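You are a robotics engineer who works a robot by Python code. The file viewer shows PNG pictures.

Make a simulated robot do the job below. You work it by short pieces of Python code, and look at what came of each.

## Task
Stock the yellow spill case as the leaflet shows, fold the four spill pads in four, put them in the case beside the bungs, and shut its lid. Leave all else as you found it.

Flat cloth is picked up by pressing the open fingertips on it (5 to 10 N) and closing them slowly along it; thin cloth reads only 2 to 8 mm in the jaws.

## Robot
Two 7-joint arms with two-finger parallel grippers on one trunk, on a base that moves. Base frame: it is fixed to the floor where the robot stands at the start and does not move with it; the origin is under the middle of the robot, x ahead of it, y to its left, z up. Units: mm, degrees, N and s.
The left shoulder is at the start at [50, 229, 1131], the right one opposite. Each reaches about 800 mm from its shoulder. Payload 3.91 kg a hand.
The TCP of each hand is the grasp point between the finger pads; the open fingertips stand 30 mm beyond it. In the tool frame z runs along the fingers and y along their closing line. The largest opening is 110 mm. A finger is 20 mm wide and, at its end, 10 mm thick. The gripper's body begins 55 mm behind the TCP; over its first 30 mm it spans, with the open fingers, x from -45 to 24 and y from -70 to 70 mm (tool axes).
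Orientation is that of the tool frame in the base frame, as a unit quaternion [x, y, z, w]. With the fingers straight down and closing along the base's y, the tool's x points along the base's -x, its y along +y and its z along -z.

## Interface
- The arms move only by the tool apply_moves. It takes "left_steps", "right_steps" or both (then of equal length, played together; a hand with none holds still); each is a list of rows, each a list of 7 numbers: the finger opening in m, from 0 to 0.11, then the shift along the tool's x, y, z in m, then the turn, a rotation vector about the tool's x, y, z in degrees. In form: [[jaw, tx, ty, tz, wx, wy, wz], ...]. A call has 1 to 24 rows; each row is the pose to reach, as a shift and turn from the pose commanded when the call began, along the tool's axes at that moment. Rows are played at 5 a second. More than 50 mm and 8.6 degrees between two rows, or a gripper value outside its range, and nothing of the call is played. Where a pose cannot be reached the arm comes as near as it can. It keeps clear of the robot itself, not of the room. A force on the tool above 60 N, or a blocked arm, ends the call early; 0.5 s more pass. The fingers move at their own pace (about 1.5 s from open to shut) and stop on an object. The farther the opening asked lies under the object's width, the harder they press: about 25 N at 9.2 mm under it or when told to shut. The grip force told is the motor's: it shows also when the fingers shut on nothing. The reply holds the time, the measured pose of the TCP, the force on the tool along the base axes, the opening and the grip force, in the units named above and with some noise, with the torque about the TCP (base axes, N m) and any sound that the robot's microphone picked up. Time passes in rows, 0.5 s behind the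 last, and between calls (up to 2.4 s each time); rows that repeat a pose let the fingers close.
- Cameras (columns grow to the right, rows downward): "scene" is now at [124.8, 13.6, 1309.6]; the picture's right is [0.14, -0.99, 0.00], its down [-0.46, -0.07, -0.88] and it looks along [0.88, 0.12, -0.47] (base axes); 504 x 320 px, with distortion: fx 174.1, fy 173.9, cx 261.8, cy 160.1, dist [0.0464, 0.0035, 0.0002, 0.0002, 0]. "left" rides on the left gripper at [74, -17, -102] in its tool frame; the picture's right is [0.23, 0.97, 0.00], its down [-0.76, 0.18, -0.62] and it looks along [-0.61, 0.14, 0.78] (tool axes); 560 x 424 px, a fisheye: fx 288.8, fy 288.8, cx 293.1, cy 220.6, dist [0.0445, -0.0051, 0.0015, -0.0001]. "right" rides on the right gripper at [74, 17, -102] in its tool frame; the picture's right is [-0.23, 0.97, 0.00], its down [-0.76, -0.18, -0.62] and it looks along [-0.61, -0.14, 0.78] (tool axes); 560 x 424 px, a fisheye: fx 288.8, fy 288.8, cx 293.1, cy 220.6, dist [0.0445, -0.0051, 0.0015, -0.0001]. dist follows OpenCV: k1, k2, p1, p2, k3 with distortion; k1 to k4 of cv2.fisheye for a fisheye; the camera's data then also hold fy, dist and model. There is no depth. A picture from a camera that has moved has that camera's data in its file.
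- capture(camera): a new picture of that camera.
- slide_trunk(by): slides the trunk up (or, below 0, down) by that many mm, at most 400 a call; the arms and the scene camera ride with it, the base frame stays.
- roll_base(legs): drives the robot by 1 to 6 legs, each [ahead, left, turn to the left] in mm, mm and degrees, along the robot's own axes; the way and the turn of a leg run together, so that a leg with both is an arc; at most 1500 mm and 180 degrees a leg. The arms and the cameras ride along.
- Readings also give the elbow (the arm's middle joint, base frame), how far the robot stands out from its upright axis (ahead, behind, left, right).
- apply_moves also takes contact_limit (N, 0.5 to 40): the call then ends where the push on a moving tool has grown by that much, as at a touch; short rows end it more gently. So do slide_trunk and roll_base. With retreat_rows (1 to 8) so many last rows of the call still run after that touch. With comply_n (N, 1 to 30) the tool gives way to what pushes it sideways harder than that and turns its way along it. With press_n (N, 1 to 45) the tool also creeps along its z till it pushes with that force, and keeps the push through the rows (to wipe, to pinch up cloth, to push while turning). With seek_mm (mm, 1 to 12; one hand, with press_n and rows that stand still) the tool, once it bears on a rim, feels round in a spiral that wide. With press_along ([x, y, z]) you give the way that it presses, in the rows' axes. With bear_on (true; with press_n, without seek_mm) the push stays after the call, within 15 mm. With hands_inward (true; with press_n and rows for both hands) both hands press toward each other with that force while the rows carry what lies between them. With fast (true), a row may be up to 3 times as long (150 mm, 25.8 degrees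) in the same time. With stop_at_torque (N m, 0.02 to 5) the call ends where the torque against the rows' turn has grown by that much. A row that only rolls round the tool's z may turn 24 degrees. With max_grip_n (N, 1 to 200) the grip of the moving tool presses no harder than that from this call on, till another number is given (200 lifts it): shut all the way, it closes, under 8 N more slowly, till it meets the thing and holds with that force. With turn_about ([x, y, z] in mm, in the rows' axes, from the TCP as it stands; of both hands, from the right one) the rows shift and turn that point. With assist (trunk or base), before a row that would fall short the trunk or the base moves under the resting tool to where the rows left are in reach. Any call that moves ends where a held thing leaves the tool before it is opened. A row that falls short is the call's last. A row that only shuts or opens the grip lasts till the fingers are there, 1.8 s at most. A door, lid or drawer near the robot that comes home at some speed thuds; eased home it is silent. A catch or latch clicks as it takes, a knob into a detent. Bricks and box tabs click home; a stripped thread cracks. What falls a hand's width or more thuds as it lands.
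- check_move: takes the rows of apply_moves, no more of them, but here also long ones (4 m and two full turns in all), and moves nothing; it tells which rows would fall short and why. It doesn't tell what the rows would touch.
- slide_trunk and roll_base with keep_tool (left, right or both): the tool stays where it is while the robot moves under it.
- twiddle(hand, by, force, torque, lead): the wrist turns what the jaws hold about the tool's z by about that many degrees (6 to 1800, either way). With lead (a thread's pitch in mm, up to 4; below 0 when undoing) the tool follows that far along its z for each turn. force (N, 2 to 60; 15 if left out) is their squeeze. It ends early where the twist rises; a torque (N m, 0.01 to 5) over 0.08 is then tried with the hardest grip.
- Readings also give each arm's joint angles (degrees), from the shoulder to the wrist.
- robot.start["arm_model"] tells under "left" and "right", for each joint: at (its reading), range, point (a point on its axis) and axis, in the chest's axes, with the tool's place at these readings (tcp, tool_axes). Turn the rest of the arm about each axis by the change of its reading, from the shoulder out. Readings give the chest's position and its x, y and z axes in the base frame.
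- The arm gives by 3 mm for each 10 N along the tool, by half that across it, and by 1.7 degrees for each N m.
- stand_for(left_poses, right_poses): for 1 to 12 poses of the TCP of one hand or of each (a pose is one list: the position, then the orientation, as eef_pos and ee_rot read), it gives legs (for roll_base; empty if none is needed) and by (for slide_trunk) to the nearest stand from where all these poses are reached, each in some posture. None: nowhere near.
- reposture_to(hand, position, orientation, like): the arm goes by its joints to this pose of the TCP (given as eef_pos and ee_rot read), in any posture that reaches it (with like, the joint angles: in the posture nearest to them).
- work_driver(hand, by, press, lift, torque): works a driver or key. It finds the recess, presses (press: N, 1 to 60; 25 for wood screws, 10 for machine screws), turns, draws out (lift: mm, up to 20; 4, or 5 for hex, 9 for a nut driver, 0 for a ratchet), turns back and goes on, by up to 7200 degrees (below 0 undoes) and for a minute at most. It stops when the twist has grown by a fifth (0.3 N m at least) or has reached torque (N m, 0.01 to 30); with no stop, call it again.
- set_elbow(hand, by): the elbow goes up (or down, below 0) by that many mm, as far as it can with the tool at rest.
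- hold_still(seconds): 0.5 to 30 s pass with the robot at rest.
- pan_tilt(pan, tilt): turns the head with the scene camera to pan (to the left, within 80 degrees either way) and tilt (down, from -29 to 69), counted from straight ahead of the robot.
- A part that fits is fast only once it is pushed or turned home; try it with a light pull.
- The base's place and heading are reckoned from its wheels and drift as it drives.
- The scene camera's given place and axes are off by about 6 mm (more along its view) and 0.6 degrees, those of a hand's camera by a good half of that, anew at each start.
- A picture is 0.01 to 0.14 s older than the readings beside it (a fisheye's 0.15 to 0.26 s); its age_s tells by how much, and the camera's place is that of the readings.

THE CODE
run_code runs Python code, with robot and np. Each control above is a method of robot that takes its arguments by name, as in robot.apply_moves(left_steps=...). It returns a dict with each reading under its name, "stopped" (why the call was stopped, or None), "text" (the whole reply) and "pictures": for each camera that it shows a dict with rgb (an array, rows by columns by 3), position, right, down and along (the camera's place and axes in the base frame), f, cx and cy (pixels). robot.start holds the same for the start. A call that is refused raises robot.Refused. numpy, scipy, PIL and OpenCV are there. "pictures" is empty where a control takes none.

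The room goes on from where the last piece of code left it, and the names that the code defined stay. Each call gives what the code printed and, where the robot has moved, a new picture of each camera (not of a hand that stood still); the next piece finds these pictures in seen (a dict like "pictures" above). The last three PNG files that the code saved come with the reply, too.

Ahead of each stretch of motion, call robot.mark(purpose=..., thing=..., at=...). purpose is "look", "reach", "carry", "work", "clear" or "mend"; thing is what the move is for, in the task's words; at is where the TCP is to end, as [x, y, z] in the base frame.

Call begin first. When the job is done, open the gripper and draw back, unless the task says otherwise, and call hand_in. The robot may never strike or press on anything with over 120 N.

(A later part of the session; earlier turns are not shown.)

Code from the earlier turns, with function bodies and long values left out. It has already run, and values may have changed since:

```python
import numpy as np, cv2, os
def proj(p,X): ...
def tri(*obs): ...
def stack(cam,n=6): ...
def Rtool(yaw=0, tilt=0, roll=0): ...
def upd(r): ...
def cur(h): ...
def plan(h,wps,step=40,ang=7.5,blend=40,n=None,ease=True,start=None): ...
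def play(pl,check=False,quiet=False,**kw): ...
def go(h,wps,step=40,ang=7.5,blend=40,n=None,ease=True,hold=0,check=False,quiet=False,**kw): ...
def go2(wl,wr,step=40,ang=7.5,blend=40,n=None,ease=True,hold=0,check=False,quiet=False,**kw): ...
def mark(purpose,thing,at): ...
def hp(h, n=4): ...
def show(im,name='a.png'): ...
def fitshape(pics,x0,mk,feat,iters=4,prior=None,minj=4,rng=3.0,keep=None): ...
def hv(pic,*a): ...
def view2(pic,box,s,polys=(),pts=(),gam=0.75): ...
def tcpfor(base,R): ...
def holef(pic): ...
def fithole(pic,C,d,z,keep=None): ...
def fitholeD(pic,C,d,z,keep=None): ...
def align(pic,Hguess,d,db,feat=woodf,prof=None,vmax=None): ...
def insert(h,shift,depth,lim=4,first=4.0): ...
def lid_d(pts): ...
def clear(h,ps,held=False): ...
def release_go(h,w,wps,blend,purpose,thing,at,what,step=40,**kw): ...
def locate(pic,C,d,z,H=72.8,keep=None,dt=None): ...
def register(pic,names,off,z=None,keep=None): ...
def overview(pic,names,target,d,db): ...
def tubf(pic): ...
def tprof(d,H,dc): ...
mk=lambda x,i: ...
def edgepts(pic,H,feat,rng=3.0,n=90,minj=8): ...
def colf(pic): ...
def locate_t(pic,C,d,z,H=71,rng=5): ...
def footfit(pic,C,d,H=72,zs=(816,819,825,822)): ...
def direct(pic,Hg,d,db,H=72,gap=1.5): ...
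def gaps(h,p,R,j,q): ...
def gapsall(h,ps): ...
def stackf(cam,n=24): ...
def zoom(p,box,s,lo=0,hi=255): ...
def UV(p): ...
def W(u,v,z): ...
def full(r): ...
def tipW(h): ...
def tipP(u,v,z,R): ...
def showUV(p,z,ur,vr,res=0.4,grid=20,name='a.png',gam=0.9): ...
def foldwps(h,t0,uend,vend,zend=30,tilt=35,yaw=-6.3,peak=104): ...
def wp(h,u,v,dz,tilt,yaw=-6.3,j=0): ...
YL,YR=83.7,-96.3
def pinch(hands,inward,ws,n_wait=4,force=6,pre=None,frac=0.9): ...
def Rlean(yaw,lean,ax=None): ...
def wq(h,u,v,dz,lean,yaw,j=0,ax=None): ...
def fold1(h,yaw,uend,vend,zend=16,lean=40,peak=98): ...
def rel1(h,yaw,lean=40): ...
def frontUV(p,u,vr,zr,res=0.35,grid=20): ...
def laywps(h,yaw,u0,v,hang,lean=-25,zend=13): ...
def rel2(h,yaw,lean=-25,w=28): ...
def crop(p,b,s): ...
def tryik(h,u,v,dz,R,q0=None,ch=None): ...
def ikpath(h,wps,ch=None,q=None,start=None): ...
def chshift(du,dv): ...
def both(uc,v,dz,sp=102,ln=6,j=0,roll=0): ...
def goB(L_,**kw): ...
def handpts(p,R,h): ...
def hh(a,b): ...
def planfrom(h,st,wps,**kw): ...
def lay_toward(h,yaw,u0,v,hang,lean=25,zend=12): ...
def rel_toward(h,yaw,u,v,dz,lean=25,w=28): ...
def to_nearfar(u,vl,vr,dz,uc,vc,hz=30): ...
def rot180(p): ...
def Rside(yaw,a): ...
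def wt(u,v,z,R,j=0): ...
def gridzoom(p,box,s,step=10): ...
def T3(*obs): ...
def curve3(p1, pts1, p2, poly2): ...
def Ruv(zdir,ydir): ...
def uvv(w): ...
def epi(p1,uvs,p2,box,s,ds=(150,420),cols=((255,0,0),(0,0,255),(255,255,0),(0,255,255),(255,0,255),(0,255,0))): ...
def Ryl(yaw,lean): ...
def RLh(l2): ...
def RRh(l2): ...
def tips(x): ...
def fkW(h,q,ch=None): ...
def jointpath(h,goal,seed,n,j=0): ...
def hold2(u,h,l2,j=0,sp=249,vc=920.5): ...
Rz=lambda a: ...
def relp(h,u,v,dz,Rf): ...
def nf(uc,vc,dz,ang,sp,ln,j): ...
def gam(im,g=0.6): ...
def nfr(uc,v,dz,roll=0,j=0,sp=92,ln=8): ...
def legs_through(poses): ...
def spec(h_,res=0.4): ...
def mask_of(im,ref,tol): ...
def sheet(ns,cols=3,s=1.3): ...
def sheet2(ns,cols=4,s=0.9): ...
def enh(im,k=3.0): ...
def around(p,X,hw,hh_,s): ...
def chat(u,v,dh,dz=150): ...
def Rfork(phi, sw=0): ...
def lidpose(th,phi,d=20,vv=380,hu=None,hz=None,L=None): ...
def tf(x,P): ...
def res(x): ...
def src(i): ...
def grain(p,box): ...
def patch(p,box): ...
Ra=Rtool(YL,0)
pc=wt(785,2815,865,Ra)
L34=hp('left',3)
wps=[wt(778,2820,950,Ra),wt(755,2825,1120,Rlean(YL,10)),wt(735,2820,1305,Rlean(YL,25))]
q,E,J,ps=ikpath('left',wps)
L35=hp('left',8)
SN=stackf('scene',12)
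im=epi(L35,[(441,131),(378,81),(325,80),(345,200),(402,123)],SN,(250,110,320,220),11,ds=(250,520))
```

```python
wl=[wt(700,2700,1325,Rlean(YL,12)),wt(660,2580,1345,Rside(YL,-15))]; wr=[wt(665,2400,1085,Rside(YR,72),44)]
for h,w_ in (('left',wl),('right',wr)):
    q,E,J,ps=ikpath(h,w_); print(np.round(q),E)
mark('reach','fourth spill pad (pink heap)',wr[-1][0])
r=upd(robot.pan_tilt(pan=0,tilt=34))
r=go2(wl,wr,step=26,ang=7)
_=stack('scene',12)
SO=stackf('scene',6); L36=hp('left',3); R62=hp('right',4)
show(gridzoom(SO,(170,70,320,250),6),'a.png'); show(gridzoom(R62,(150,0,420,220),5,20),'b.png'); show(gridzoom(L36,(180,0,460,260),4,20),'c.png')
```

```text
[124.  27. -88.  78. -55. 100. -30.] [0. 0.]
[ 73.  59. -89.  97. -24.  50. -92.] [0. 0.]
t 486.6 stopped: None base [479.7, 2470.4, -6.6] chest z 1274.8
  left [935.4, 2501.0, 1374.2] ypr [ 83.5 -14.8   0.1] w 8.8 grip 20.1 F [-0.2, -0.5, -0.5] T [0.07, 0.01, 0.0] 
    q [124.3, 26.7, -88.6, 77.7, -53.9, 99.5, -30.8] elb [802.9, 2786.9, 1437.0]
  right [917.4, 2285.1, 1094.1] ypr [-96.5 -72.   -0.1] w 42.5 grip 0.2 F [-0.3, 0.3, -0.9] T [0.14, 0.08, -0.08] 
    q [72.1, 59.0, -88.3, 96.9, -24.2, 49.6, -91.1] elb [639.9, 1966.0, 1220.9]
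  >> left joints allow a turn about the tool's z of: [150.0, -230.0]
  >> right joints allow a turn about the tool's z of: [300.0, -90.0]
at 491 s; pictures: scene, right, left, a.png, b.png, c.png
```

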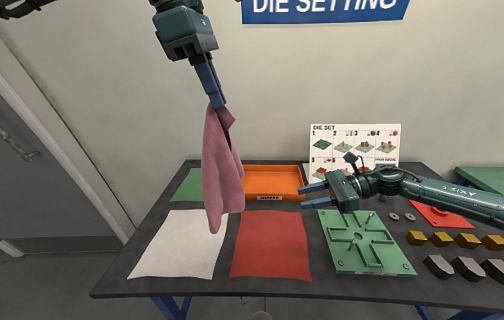

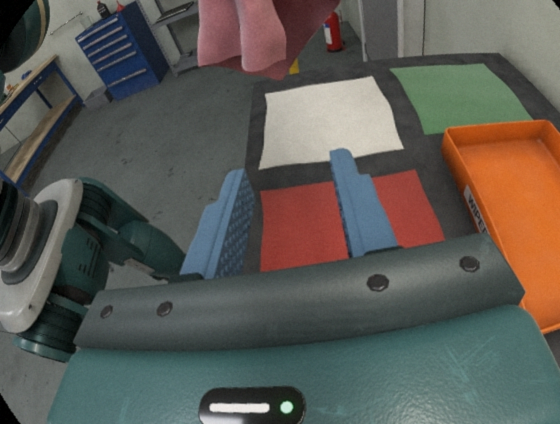

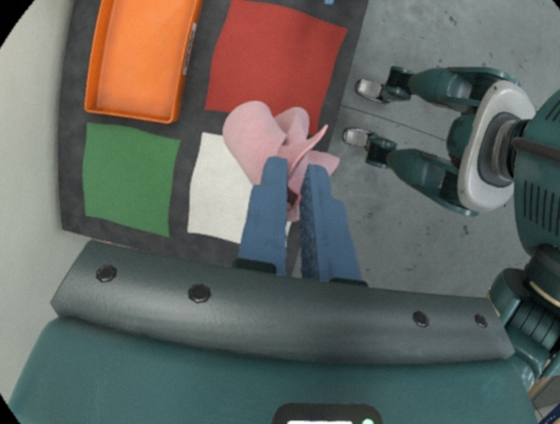

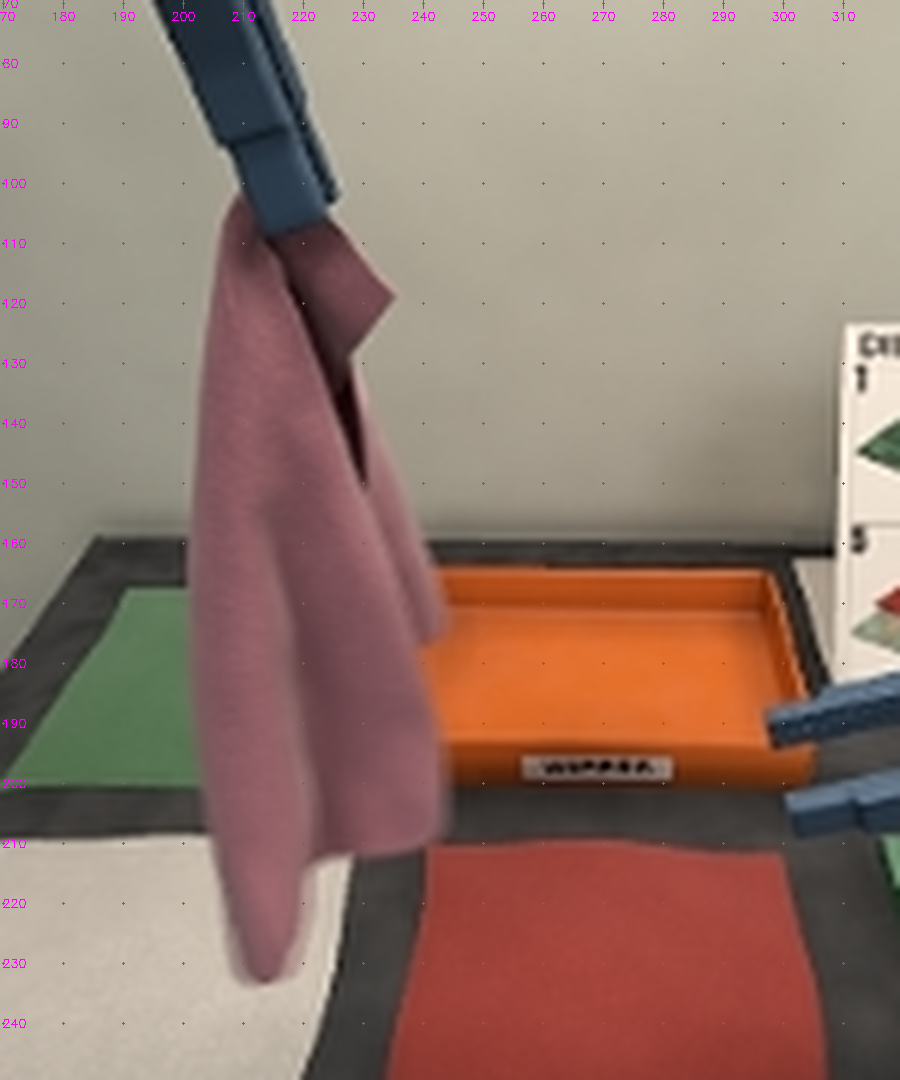

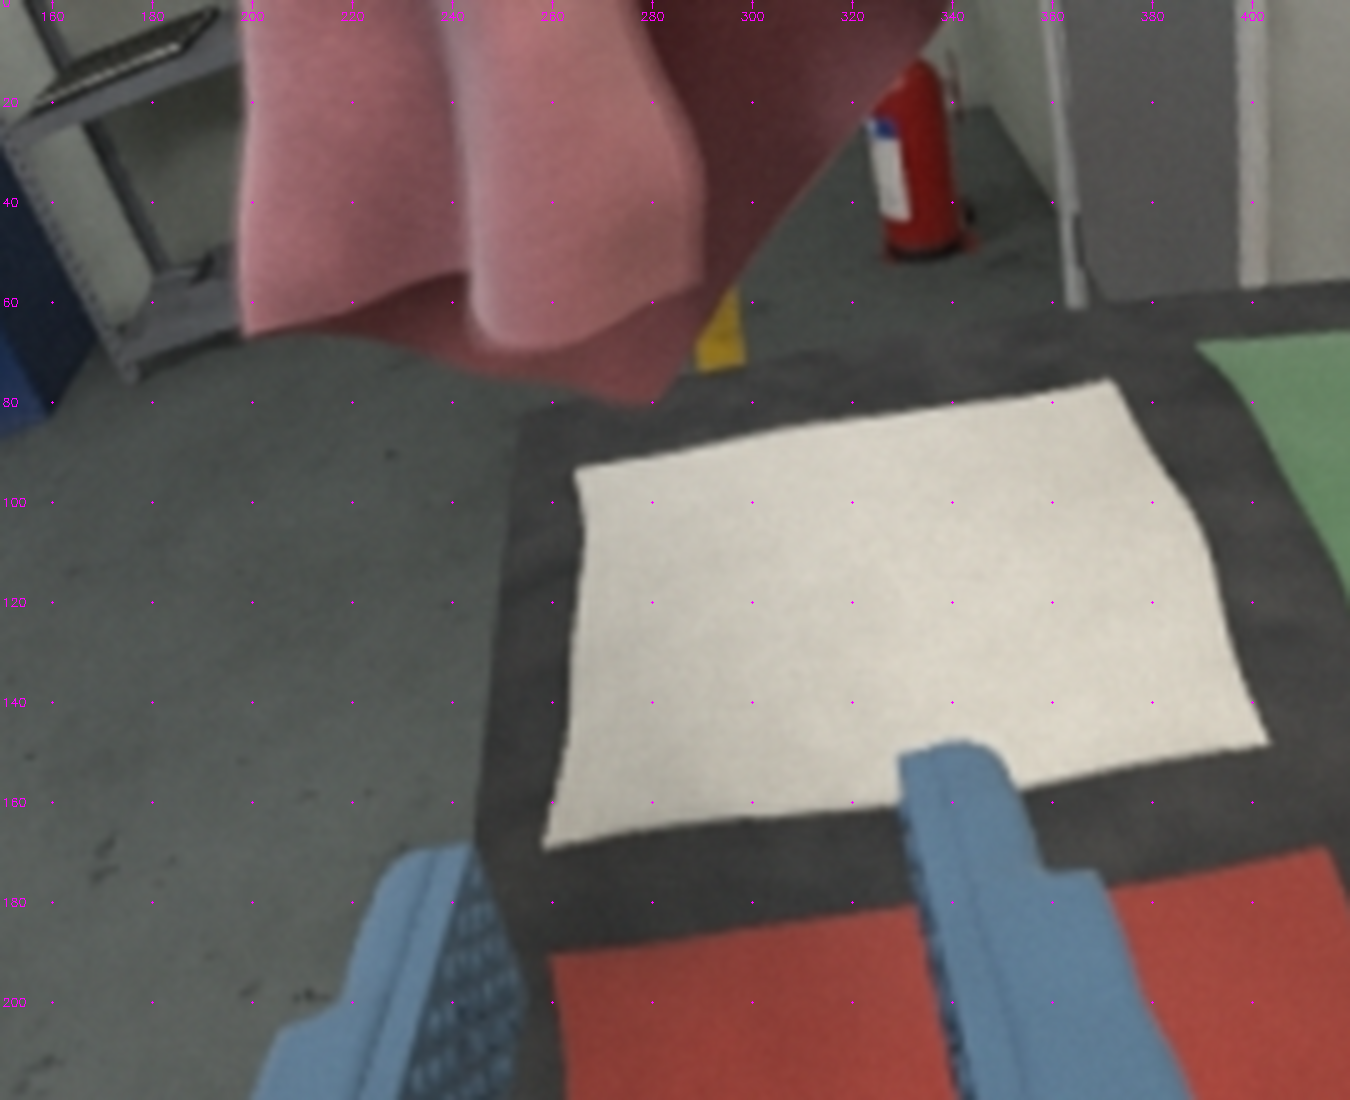

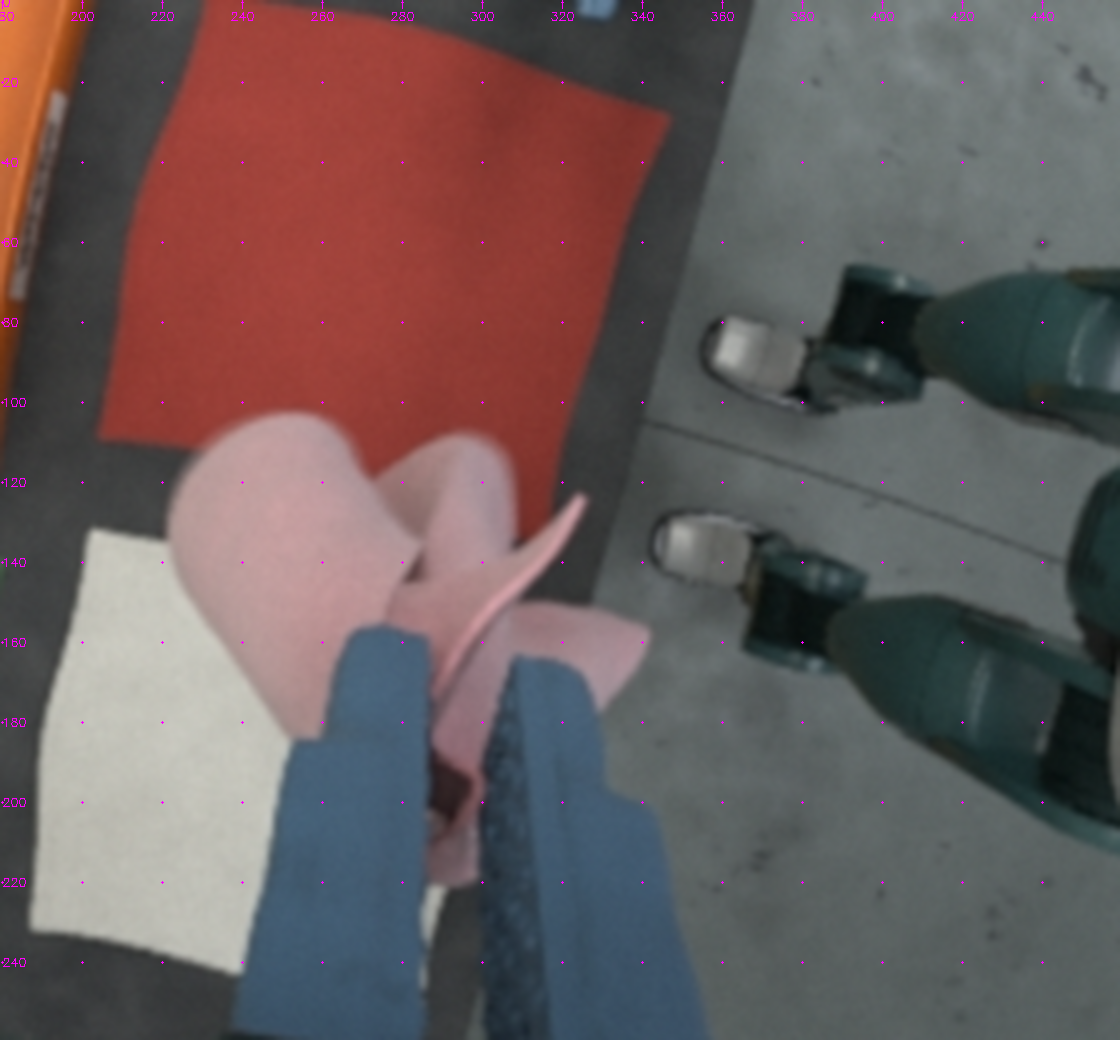

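```python
_=stack('scene',25)
SO=stackf('scene',8); R62=hp('right',8); L36=hp('left',6)
show(gridzoom(R62,(185,0,350,95),10,10),'a.png')
im=epi(R62,[(290,57),(255,69.5),(243,54),(198,66),(279,81),(338,5)],SO,(180,140,280,250),11,ds=(180,400)); show(im,'b.png')
im=epi(R62,[(290,57),(255,69.5),(243,54),(198,66),(279,81),(338,5)],L36,(210,90,360,220),8,ds=(180,400)); show(im,'c.png')
print(UV(R62['position']).round(),UV(SO['position']).round(),UV(L36['position']).round())
```

```text
[ 683. 2296. 1195.] [ 332. 2508. 1443.] [ 678. 2541. 1489.]
at 491 s; pictures: a.png, b.png, c.png
```

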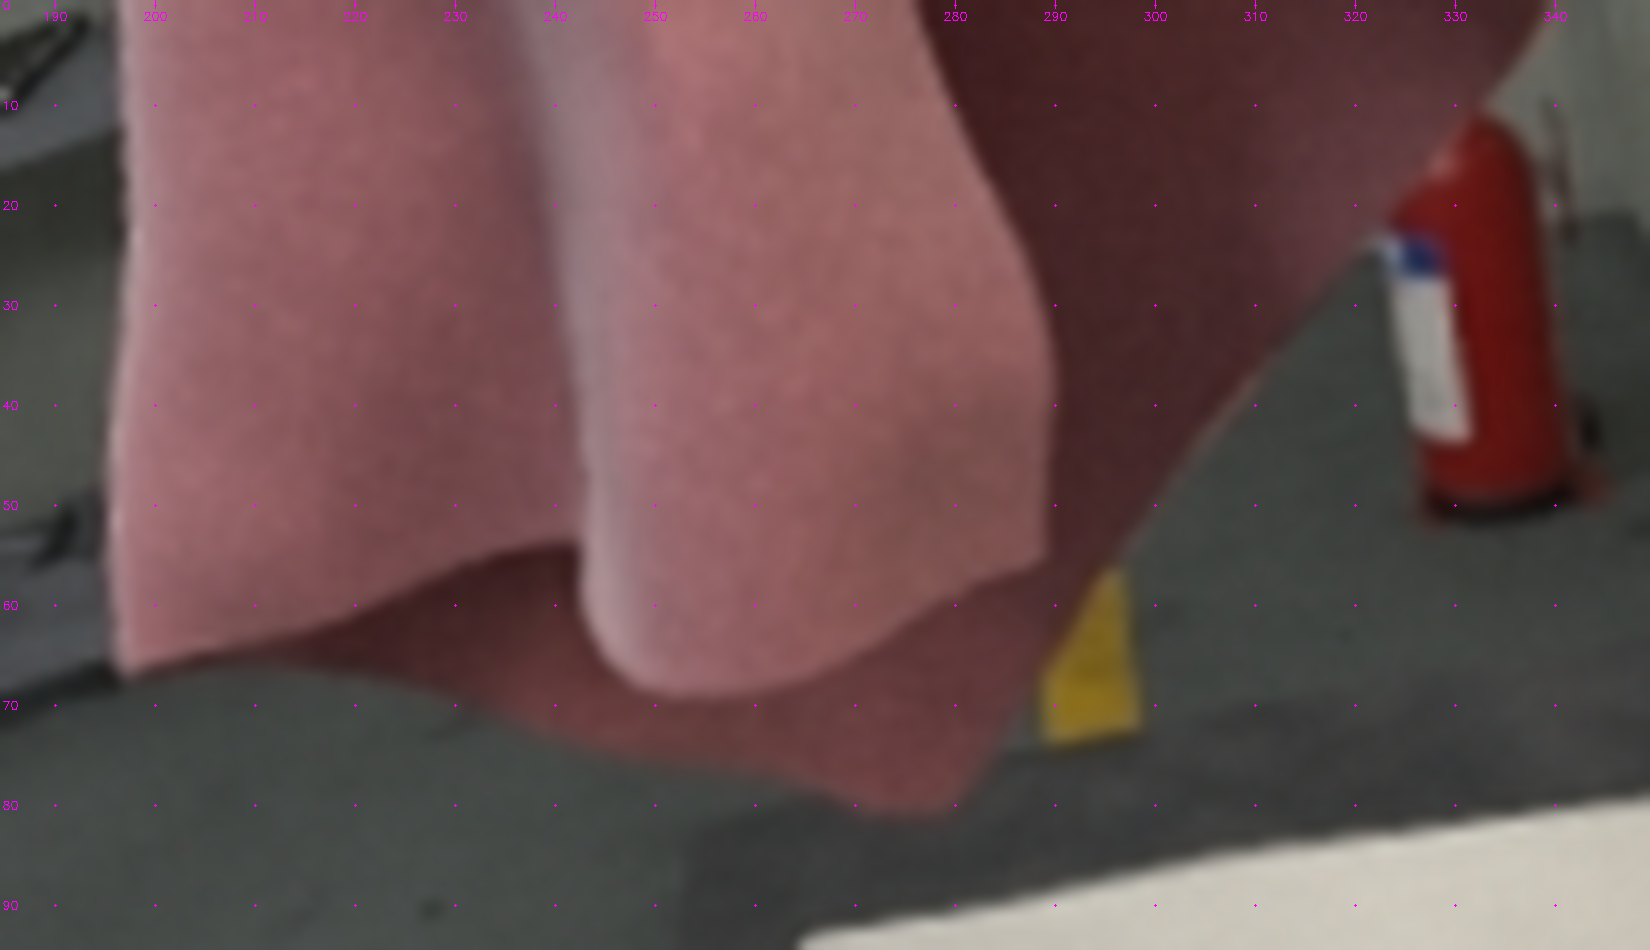

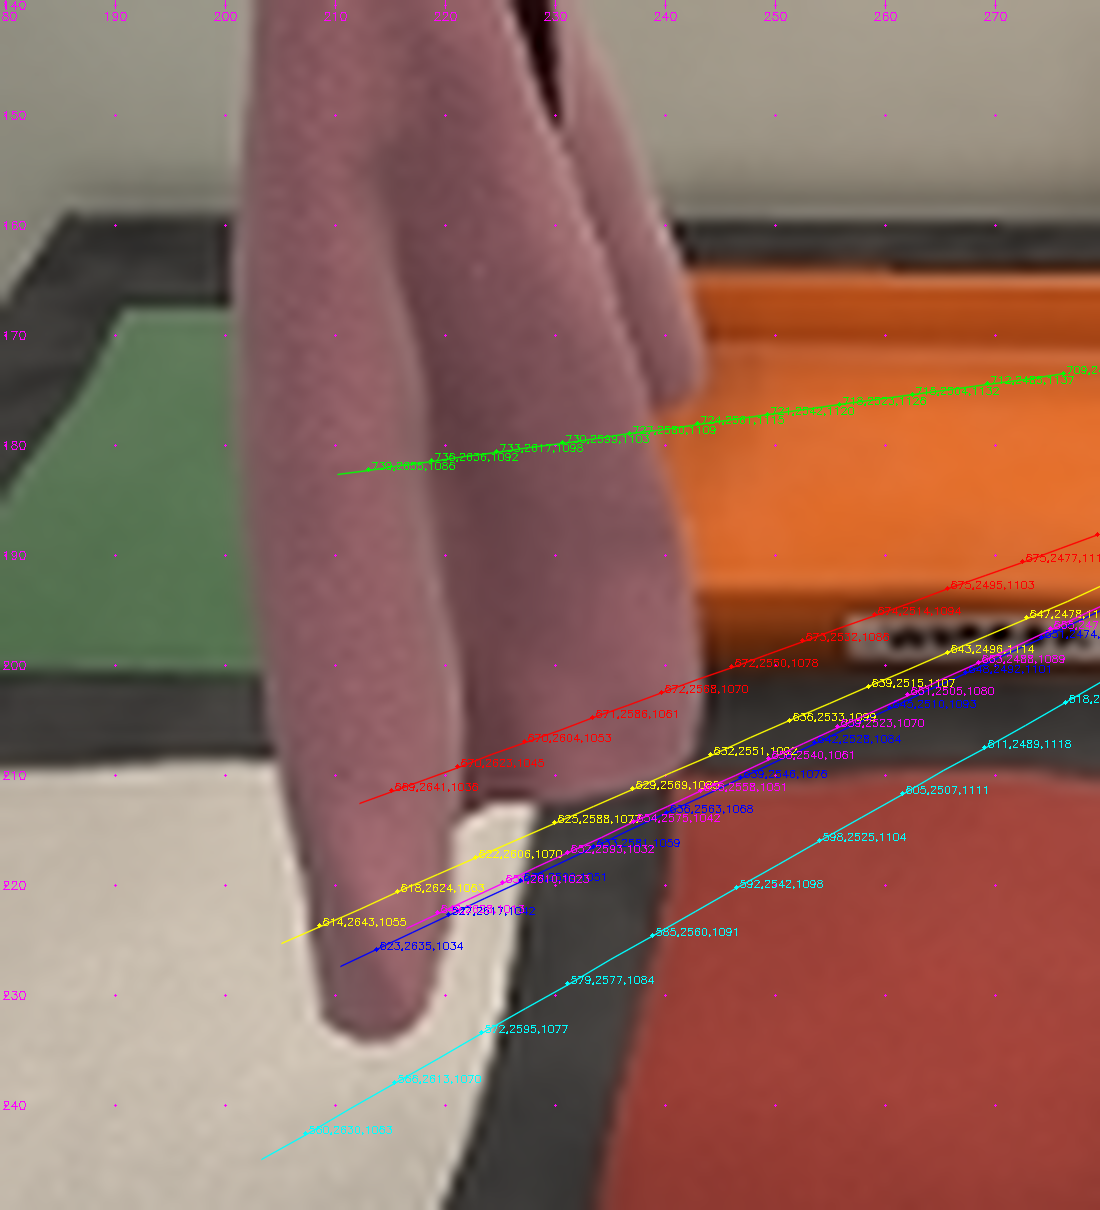

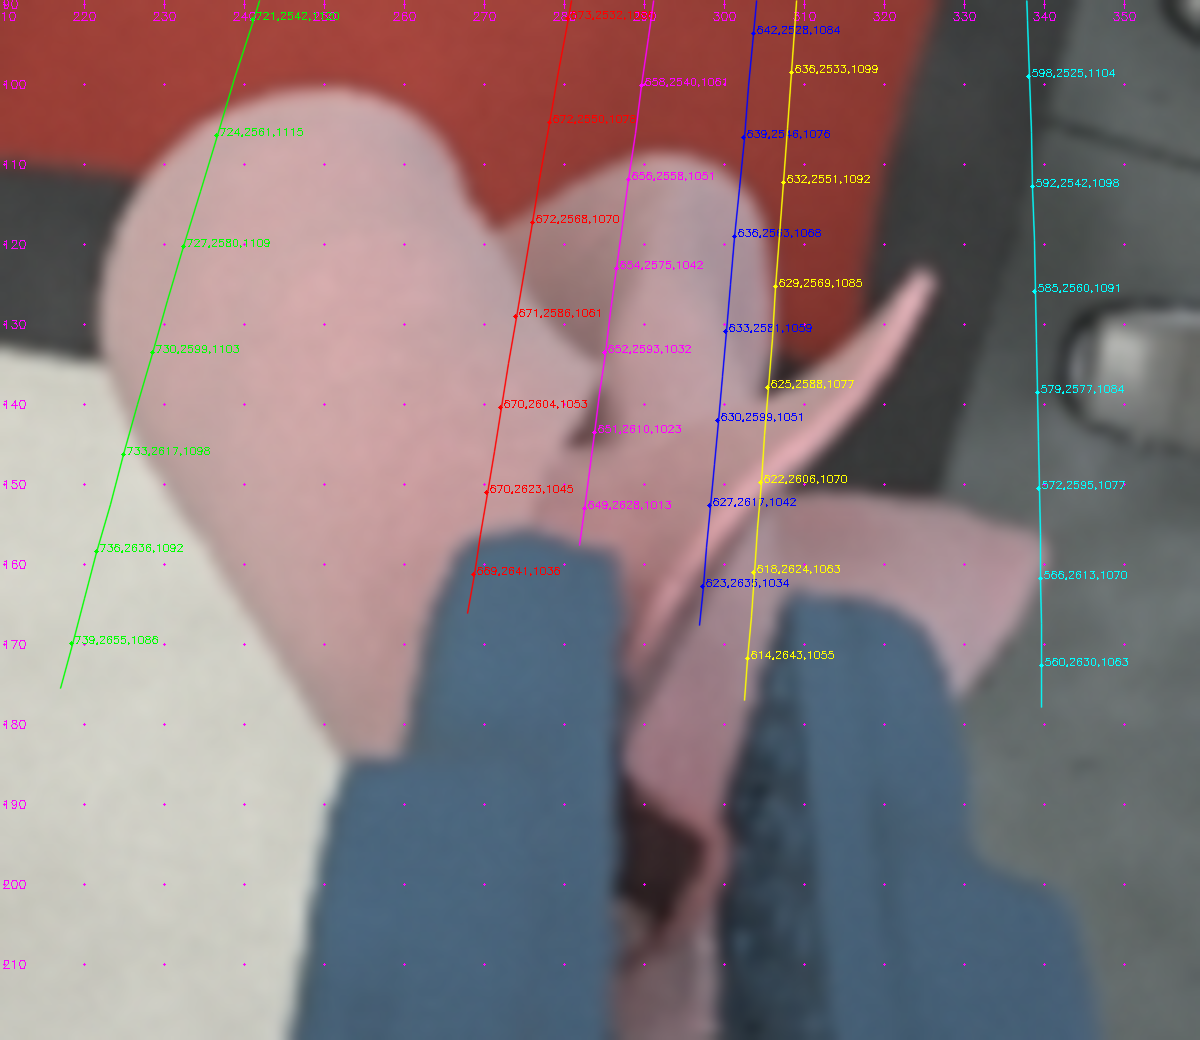

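```python
print('A tip');A_=T3((L36,(325,123.5)),(SO,(235.3,119)))
print('left tips',tipW('left').round(1),'seen at',proj(SO,W(*tipW('left'))).round(1))
print('notch');T3((L36,(283,146)),(SO,(227.7,129)))
show(np.hstack([gridzoom(SO,(200,85,250,145),14,10),gridzoom(L36,(265,110,335,194),10,10)]),'a.png')
zd=np.array([0.25,0.95,-0.15]); zd/=np.linalg.norm(zd)
RA=Ruv(zd,[0.97,-0.25,0]); print(UV(RA.apply([1,0,0])).round(2))
G=A_+zd*17+np.array([0,0,-5])
wr=[wt(640,2440,1230,Ruv([0.12,0.95,-0.27],[0.99,-0.12,0]),40),wt(*(G-zd*50),RA,34)]
q,E,J,ps=ikpath('right',wr); print(G.round(),q.round(),E)
ps=plan('right',wr+[wt(*G,RA,30)],step=40); print(hh([cur('left')]*len(ps),ps)); _=play({'right':ps},check=True)
```

```text
A tip
[ 647.3 2553.  1323.7] [5.9, 1.8]
left tips [ 659.7 2579.7 1345.2] seen at [222.5 105.5]
notch
[ 666.5 2574.4 1294.9] [3.6, 1.2]
[0.  0.1 1. ]
[ 652. 2569. 1316.] [111.  53. -98. 120. -34.  13. -41.] [0. 0.]
[313, 278, 245, 213, 181, 149, 118, 85, 75]
9 rows; every row is in reach
at 491 s; pictures: scene, a.png
```

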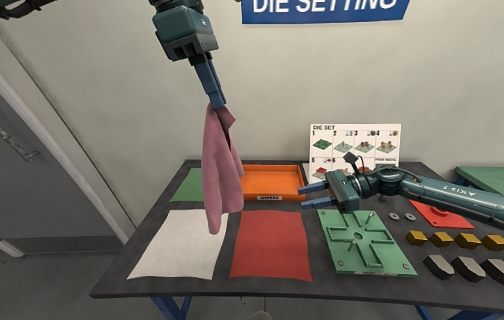

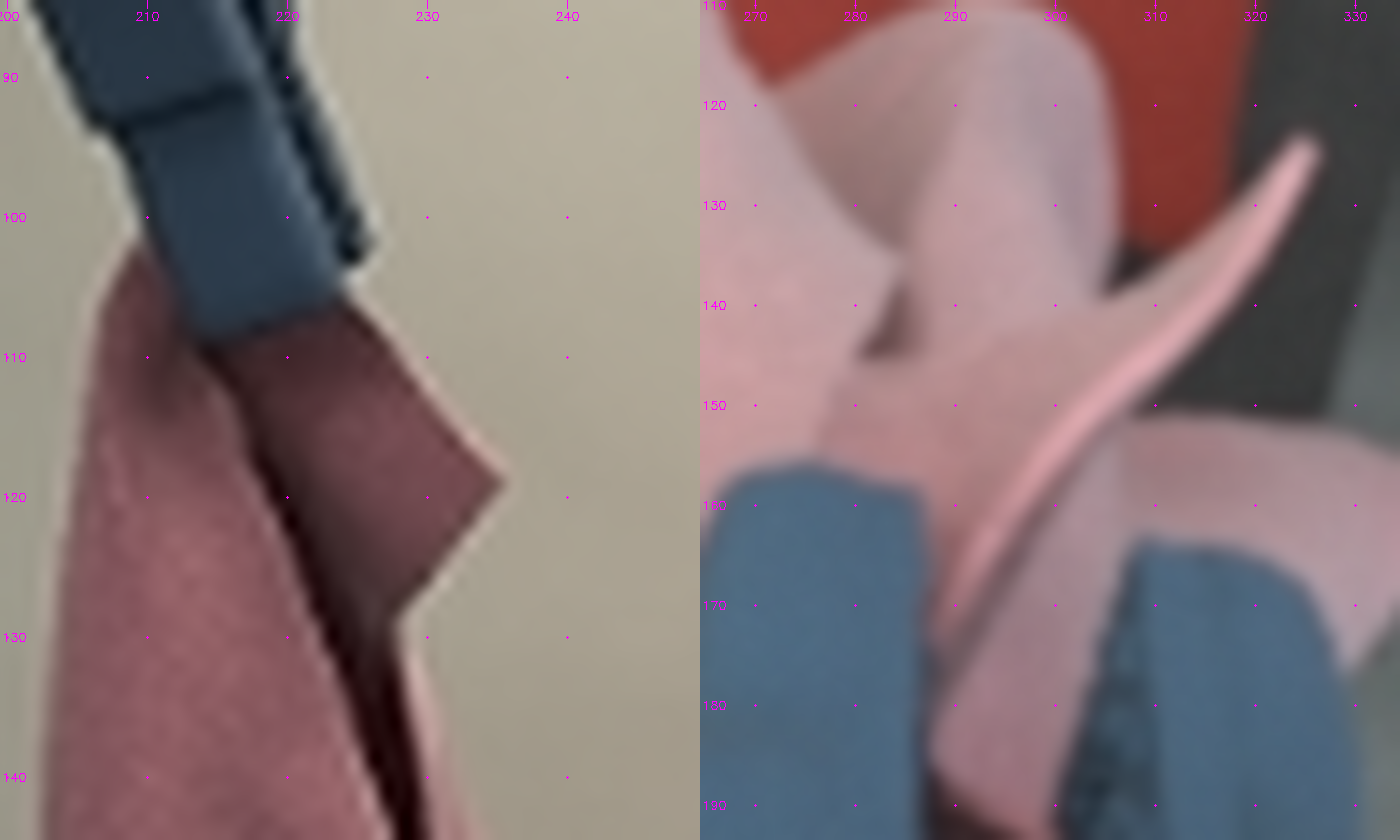

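```python
A_=np.array([648,2549,1320.])
zd=np.array([0.48,0.87,-0.10]); zd/=np.linalg.norm(zd)
RA=Ruv(zd,[0.875,-0.48,0]); G=A_+zd*20
wr=[wt(625,2440,1240,Ruv([0.3,0.92,-0.22],[0.95,-0.3,0]),36),wt(*(G-zd*52),RA,28)]
q,E,J,ps=ikpath('right',wr+[wt(*G,RA,28)]); print(G.round(),q.round(),E)
mark('reach','fourth spill pad (pink)',W(*(G-zd*30)))
r=go('right',wr,step=36)
R63=hp('right',4); SP=stack('scene',4)
show(np.hstack([gridzoom(R63,(200,0,400,200),5,20),gridzoom(SP,(195,70,295,170),10,10)]),'a.png')
```

```text
[ 658. 2566. 1318.] [ 132.   37. -122.  125.  -23.  -20.  -39.] [0. 0.]
t 493.4 stopped: None base [479.7, 2470.4, -6.6] chest z 1275.8
  right [883.5, 2413.5, 1325.7] ypr [-125.6  -83.9   -0.6] w 27.9 grip 0.1 F [-0.7, 0.0, -0.7] T [0.14, 0.07, -0.1] 
    q [140.4, 45.2, -129.6, 132.5, -32.8, -17.0, -29.0] elb [633.1, 2012.8, 1443.9]
  >> right joints allow a turn about the tool's z of: [360.0, -170.0]
at 494 s; pictures: scene, right, a.png
```

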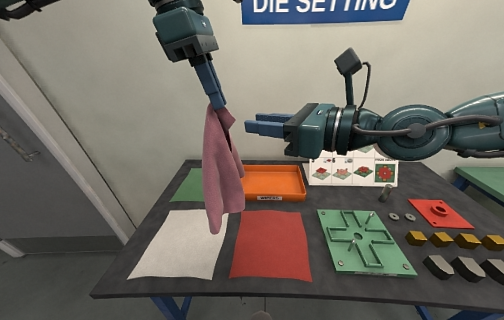

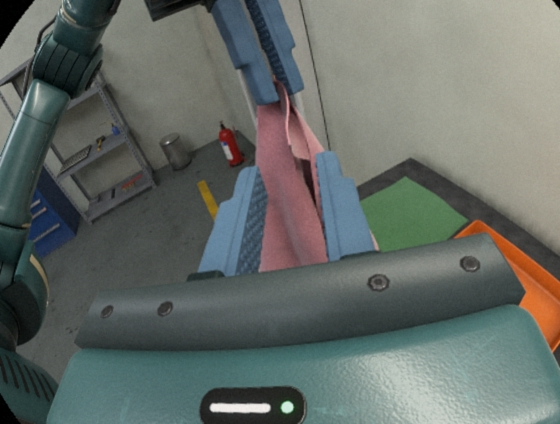

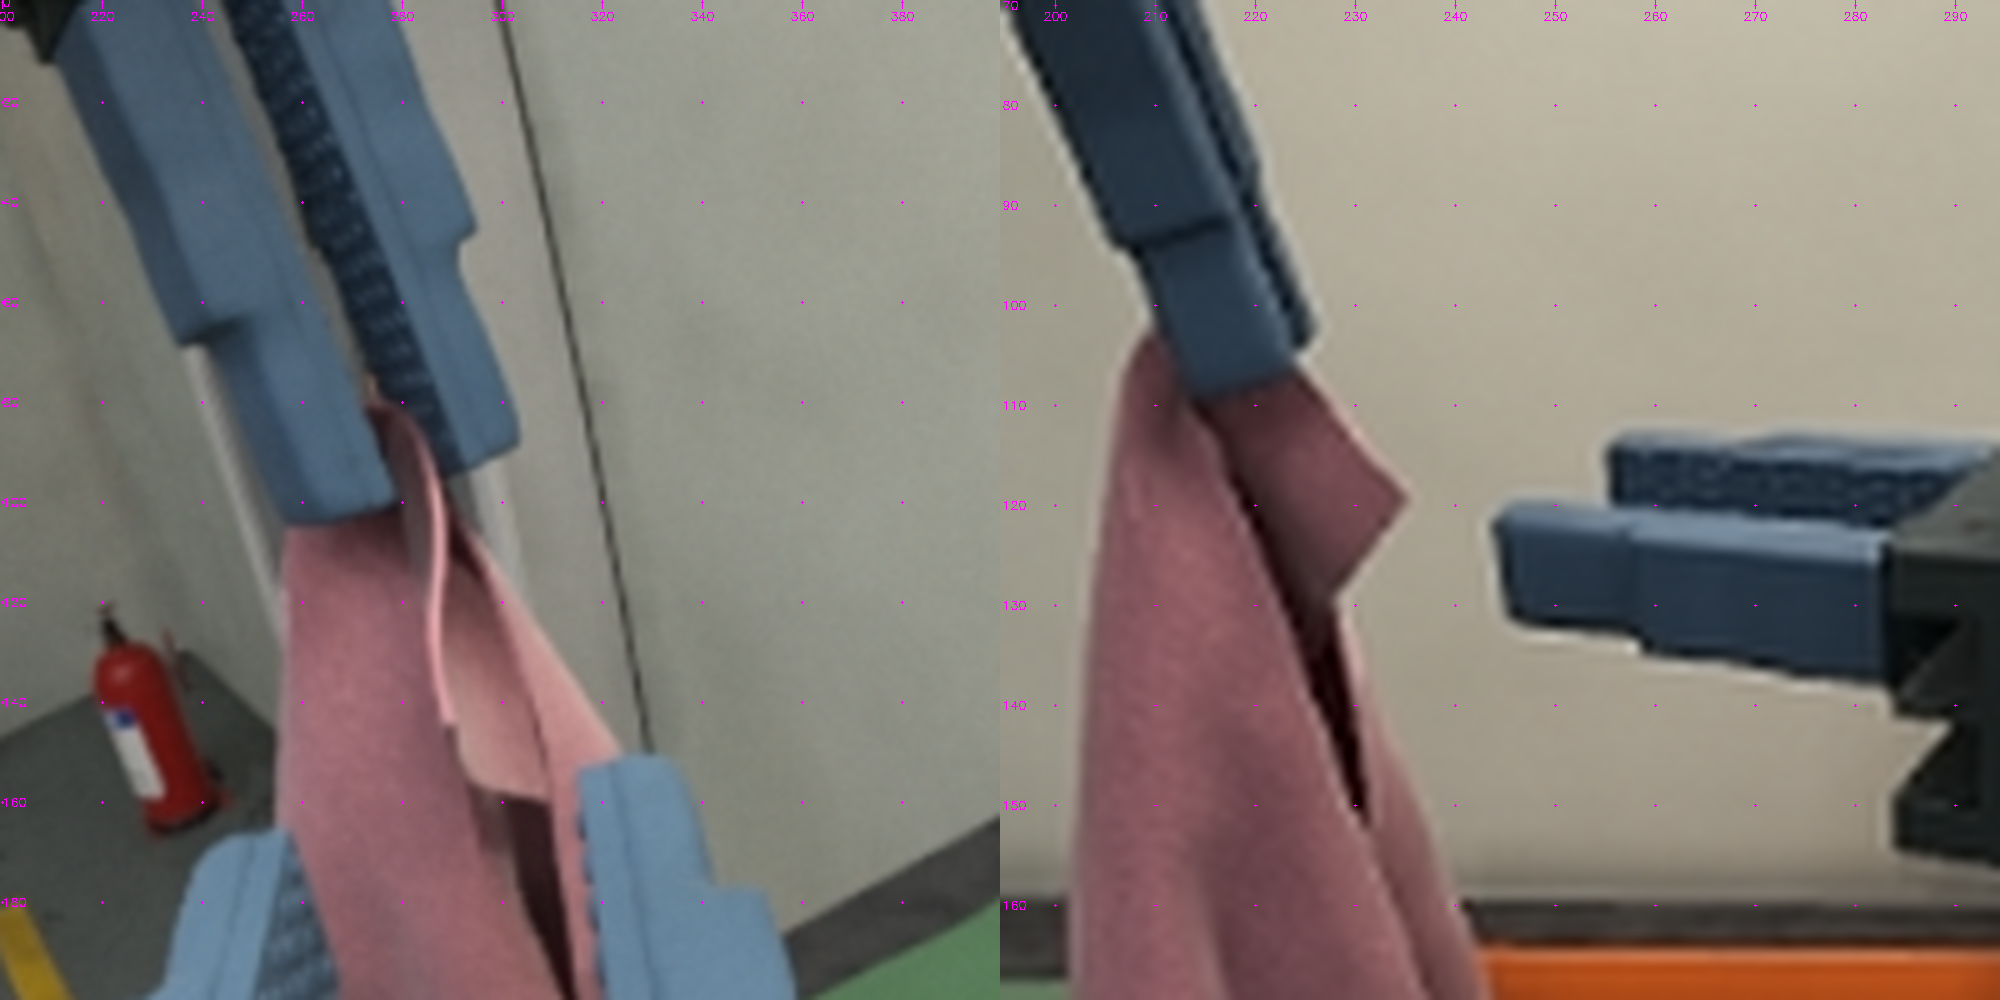

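```python
p,R,w=cur('right')
def tp(x,y,z=30): return p+R.apply([x,y,z])
for nm,X in (('top -y',tp(10,-14-10)),('top +y',tp(10,24)),('bot -y',tp(-10,-24)),('bot +y',tp(-10,24))): print(nm,proj(SP,X).round(1))
off=np.array([243.7,121.3])-proj(SP,tp(10,-24) if proj(SP,tp(10,-24))[0]<proj(SP,tp(10,24))[0] else tp(10,24)); print('scene off',off.round(1))
for nm,a,b in (('A',(289.5,144),(235.3,119.2)),('top edge',(286,96),(224,106.5)),('low edge',(309,159.5),(227.8,129))):
    X,e=tri((R63,np.array(a,float)),(SP,np.array(b)-off)); print(nm,UV(X).round(1),e,'tool',R.inv().apply(X-p).round(1))
```

```text
top -y [246.  122.3]
top +y [259.8 113.8]
bot -y [247.6 133.4]
bot +y [260.9 124. ]
scene off [-2.3 -1. ]
A [ 648.2 2552.1 1321.3] [1.1, 0.4] tool [ 2.5 -0.8 65. ]
top edge [ 663.7 2574.  1341.7] [0.9, 0.3] tool [25.6  2.1 89.4]
low edge [ 668.4 2571.7 1291.2] [2.4, 0.9] tool [-24.6   7.4  95. ]
at 494 s; pictures: none, as the robot has not moved
```

```python
p,R,w=cur('right'); tg=p+R.apply([0.5,0.8,56])
mark('reach','fourth spill pad (pink)',tg)
ps=plan('right',[(tg,R,24)],step=22); ps+=[(tg,R,14),(tg,R,6),(tg,R,0),(tg,R,0),(tg,R,0)]
r=play({'right':ps})
R64=hp('right',2); SP=stack('scene',2)
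show(np.hstack([gridzoom(R64,(200,40,400,240),4,20),gridzoom(SP,(195,70,295,170),8,10)]),'a.png')
```

```text
t 496.3 stopped: None base [479.7, 2470.4, -6.6] chest z 1275.8
  right [916.1, 2460.0, 1321.2] ypr [-127.   -84.3   -2. ] w 2.0 grip 25.0 F [-0.9, 0.3, -0.8] T [0.15, 0.05, -0.14] 
    q [134.9, 33.6, -126.0, 124.6, -30.2, -21.8, -28.5] elb [680.0, 2058.9, 1455.9]
  >> right joints allow a turn about the tool's z of: [360.0, -180.0]
at 496 s; pictures: scene, right, a.png
```

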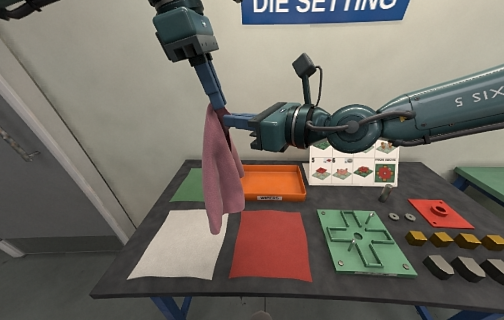

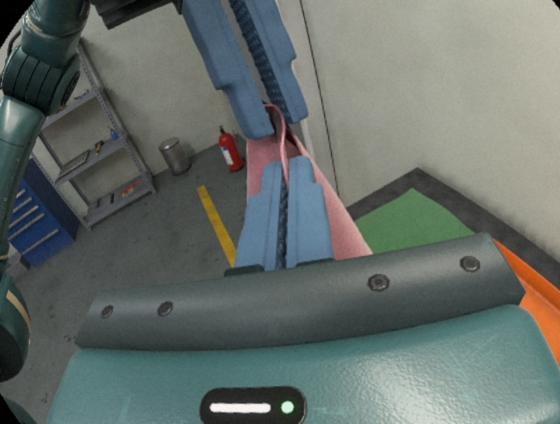

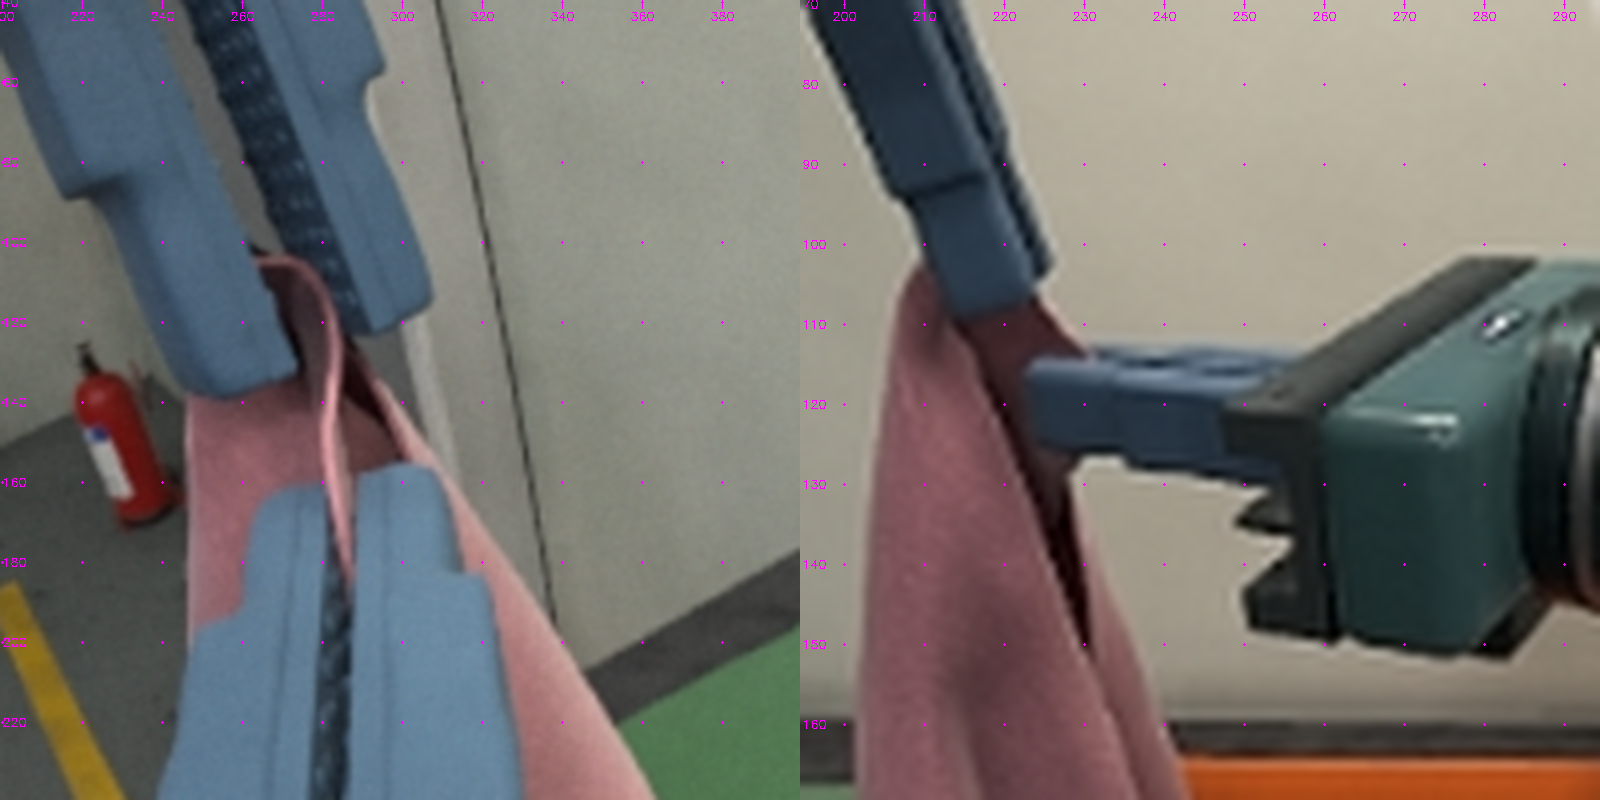

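```python
pl,Rl,_=cur('left'); pr,Rr_,_=cur('right')
a=[(pl,Rl,20),(pl+W(0,2,3),Rl,32),(pl+W(0,12,12),Rl,40)]; b=[(pr,Rr_,0)]*3
wl=[wt(660,2660,1360,Rside(YL,-22),44),wt(660,2740,1230,Rside(YL,-48),44),wt(660,2720,1095,Rside(YL,-72),44)]
wr=[wt(658,2550,1325,Rz(-22)*Rside(YR,72),0),wt(660,2520,1345,Rz(-8)*Rside(YR,42),0),wt(660,2510,1350,Rside(YR,20),0)]
n=14
a+=planfrom('left',a[-1],wl,step=40,ang=8,blend=50,n=n); b+=planfrom('right',b[-1],wr,step=30,ang=7,blend=30,n=n)
g=hh(a,b); print(g)
r=play({'left':a,'right':b},check=True)
if min(g)>=40 and 'every row is in reach' in r['text']:
    mark('work','fourth spill pad (pink)',b[-1][0])
    r=play({'left':a,'right':b})
    _=stack('scene',25)
    SQ=stackf('scene',6); L37=hp('left',4); R65=hp('right',3)
    show(gridzoom(SQ,(190,70,340,270),5.5),'a.png'); show(gridzoom(L37,(160,0,430,220),5,20),'b.png'); show(gridzoom(R65,(150,0,430,260),4,20),'c.png')
```

```text
[82, 85, 99, 107, 128, 150, 169, 188, 210, 236, 262, 285, 301, 316, 334, 353, 361]
17 rows; every row is in reach
t 500.4 stopped: None base [479.7, 2470.4, -6.6] chest z 1275.4
  left [953.3, 2660.6, 1103.3] ypr [ 83.7 -72.3  -0.1] w 44.4 grip 0.1 F [-0.6, 0.0, 0.0] T [0.0, 0.01, 0.09] 
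    q [72.9, 69.5, -88.6, 90.6, -19.3, 64.8, -98.1] elb [708.0, 2960.9, 1238.2]
  right [926.9, 2413.9, 1378.6] ypr [-96.1 -19.8   0.2] w 2.0 grip 25.0 F [0.0, 0.4, -0.8] T [-0.03, 0.02, -0.03] 
    q [138.9, 14.9, -113.0, 72.4, -31.2, 82.9, -39.2] elb [699.0, 2153.1, 1499.0]
  >> left joints allow a turn about the tool's z of: [80.0, -290.0]
  >> right joints allow a turn about the tool's z of: [230.0, -150.0]
at 506 s; pictures: scene, right, left, a.png, b.png, c.png
```

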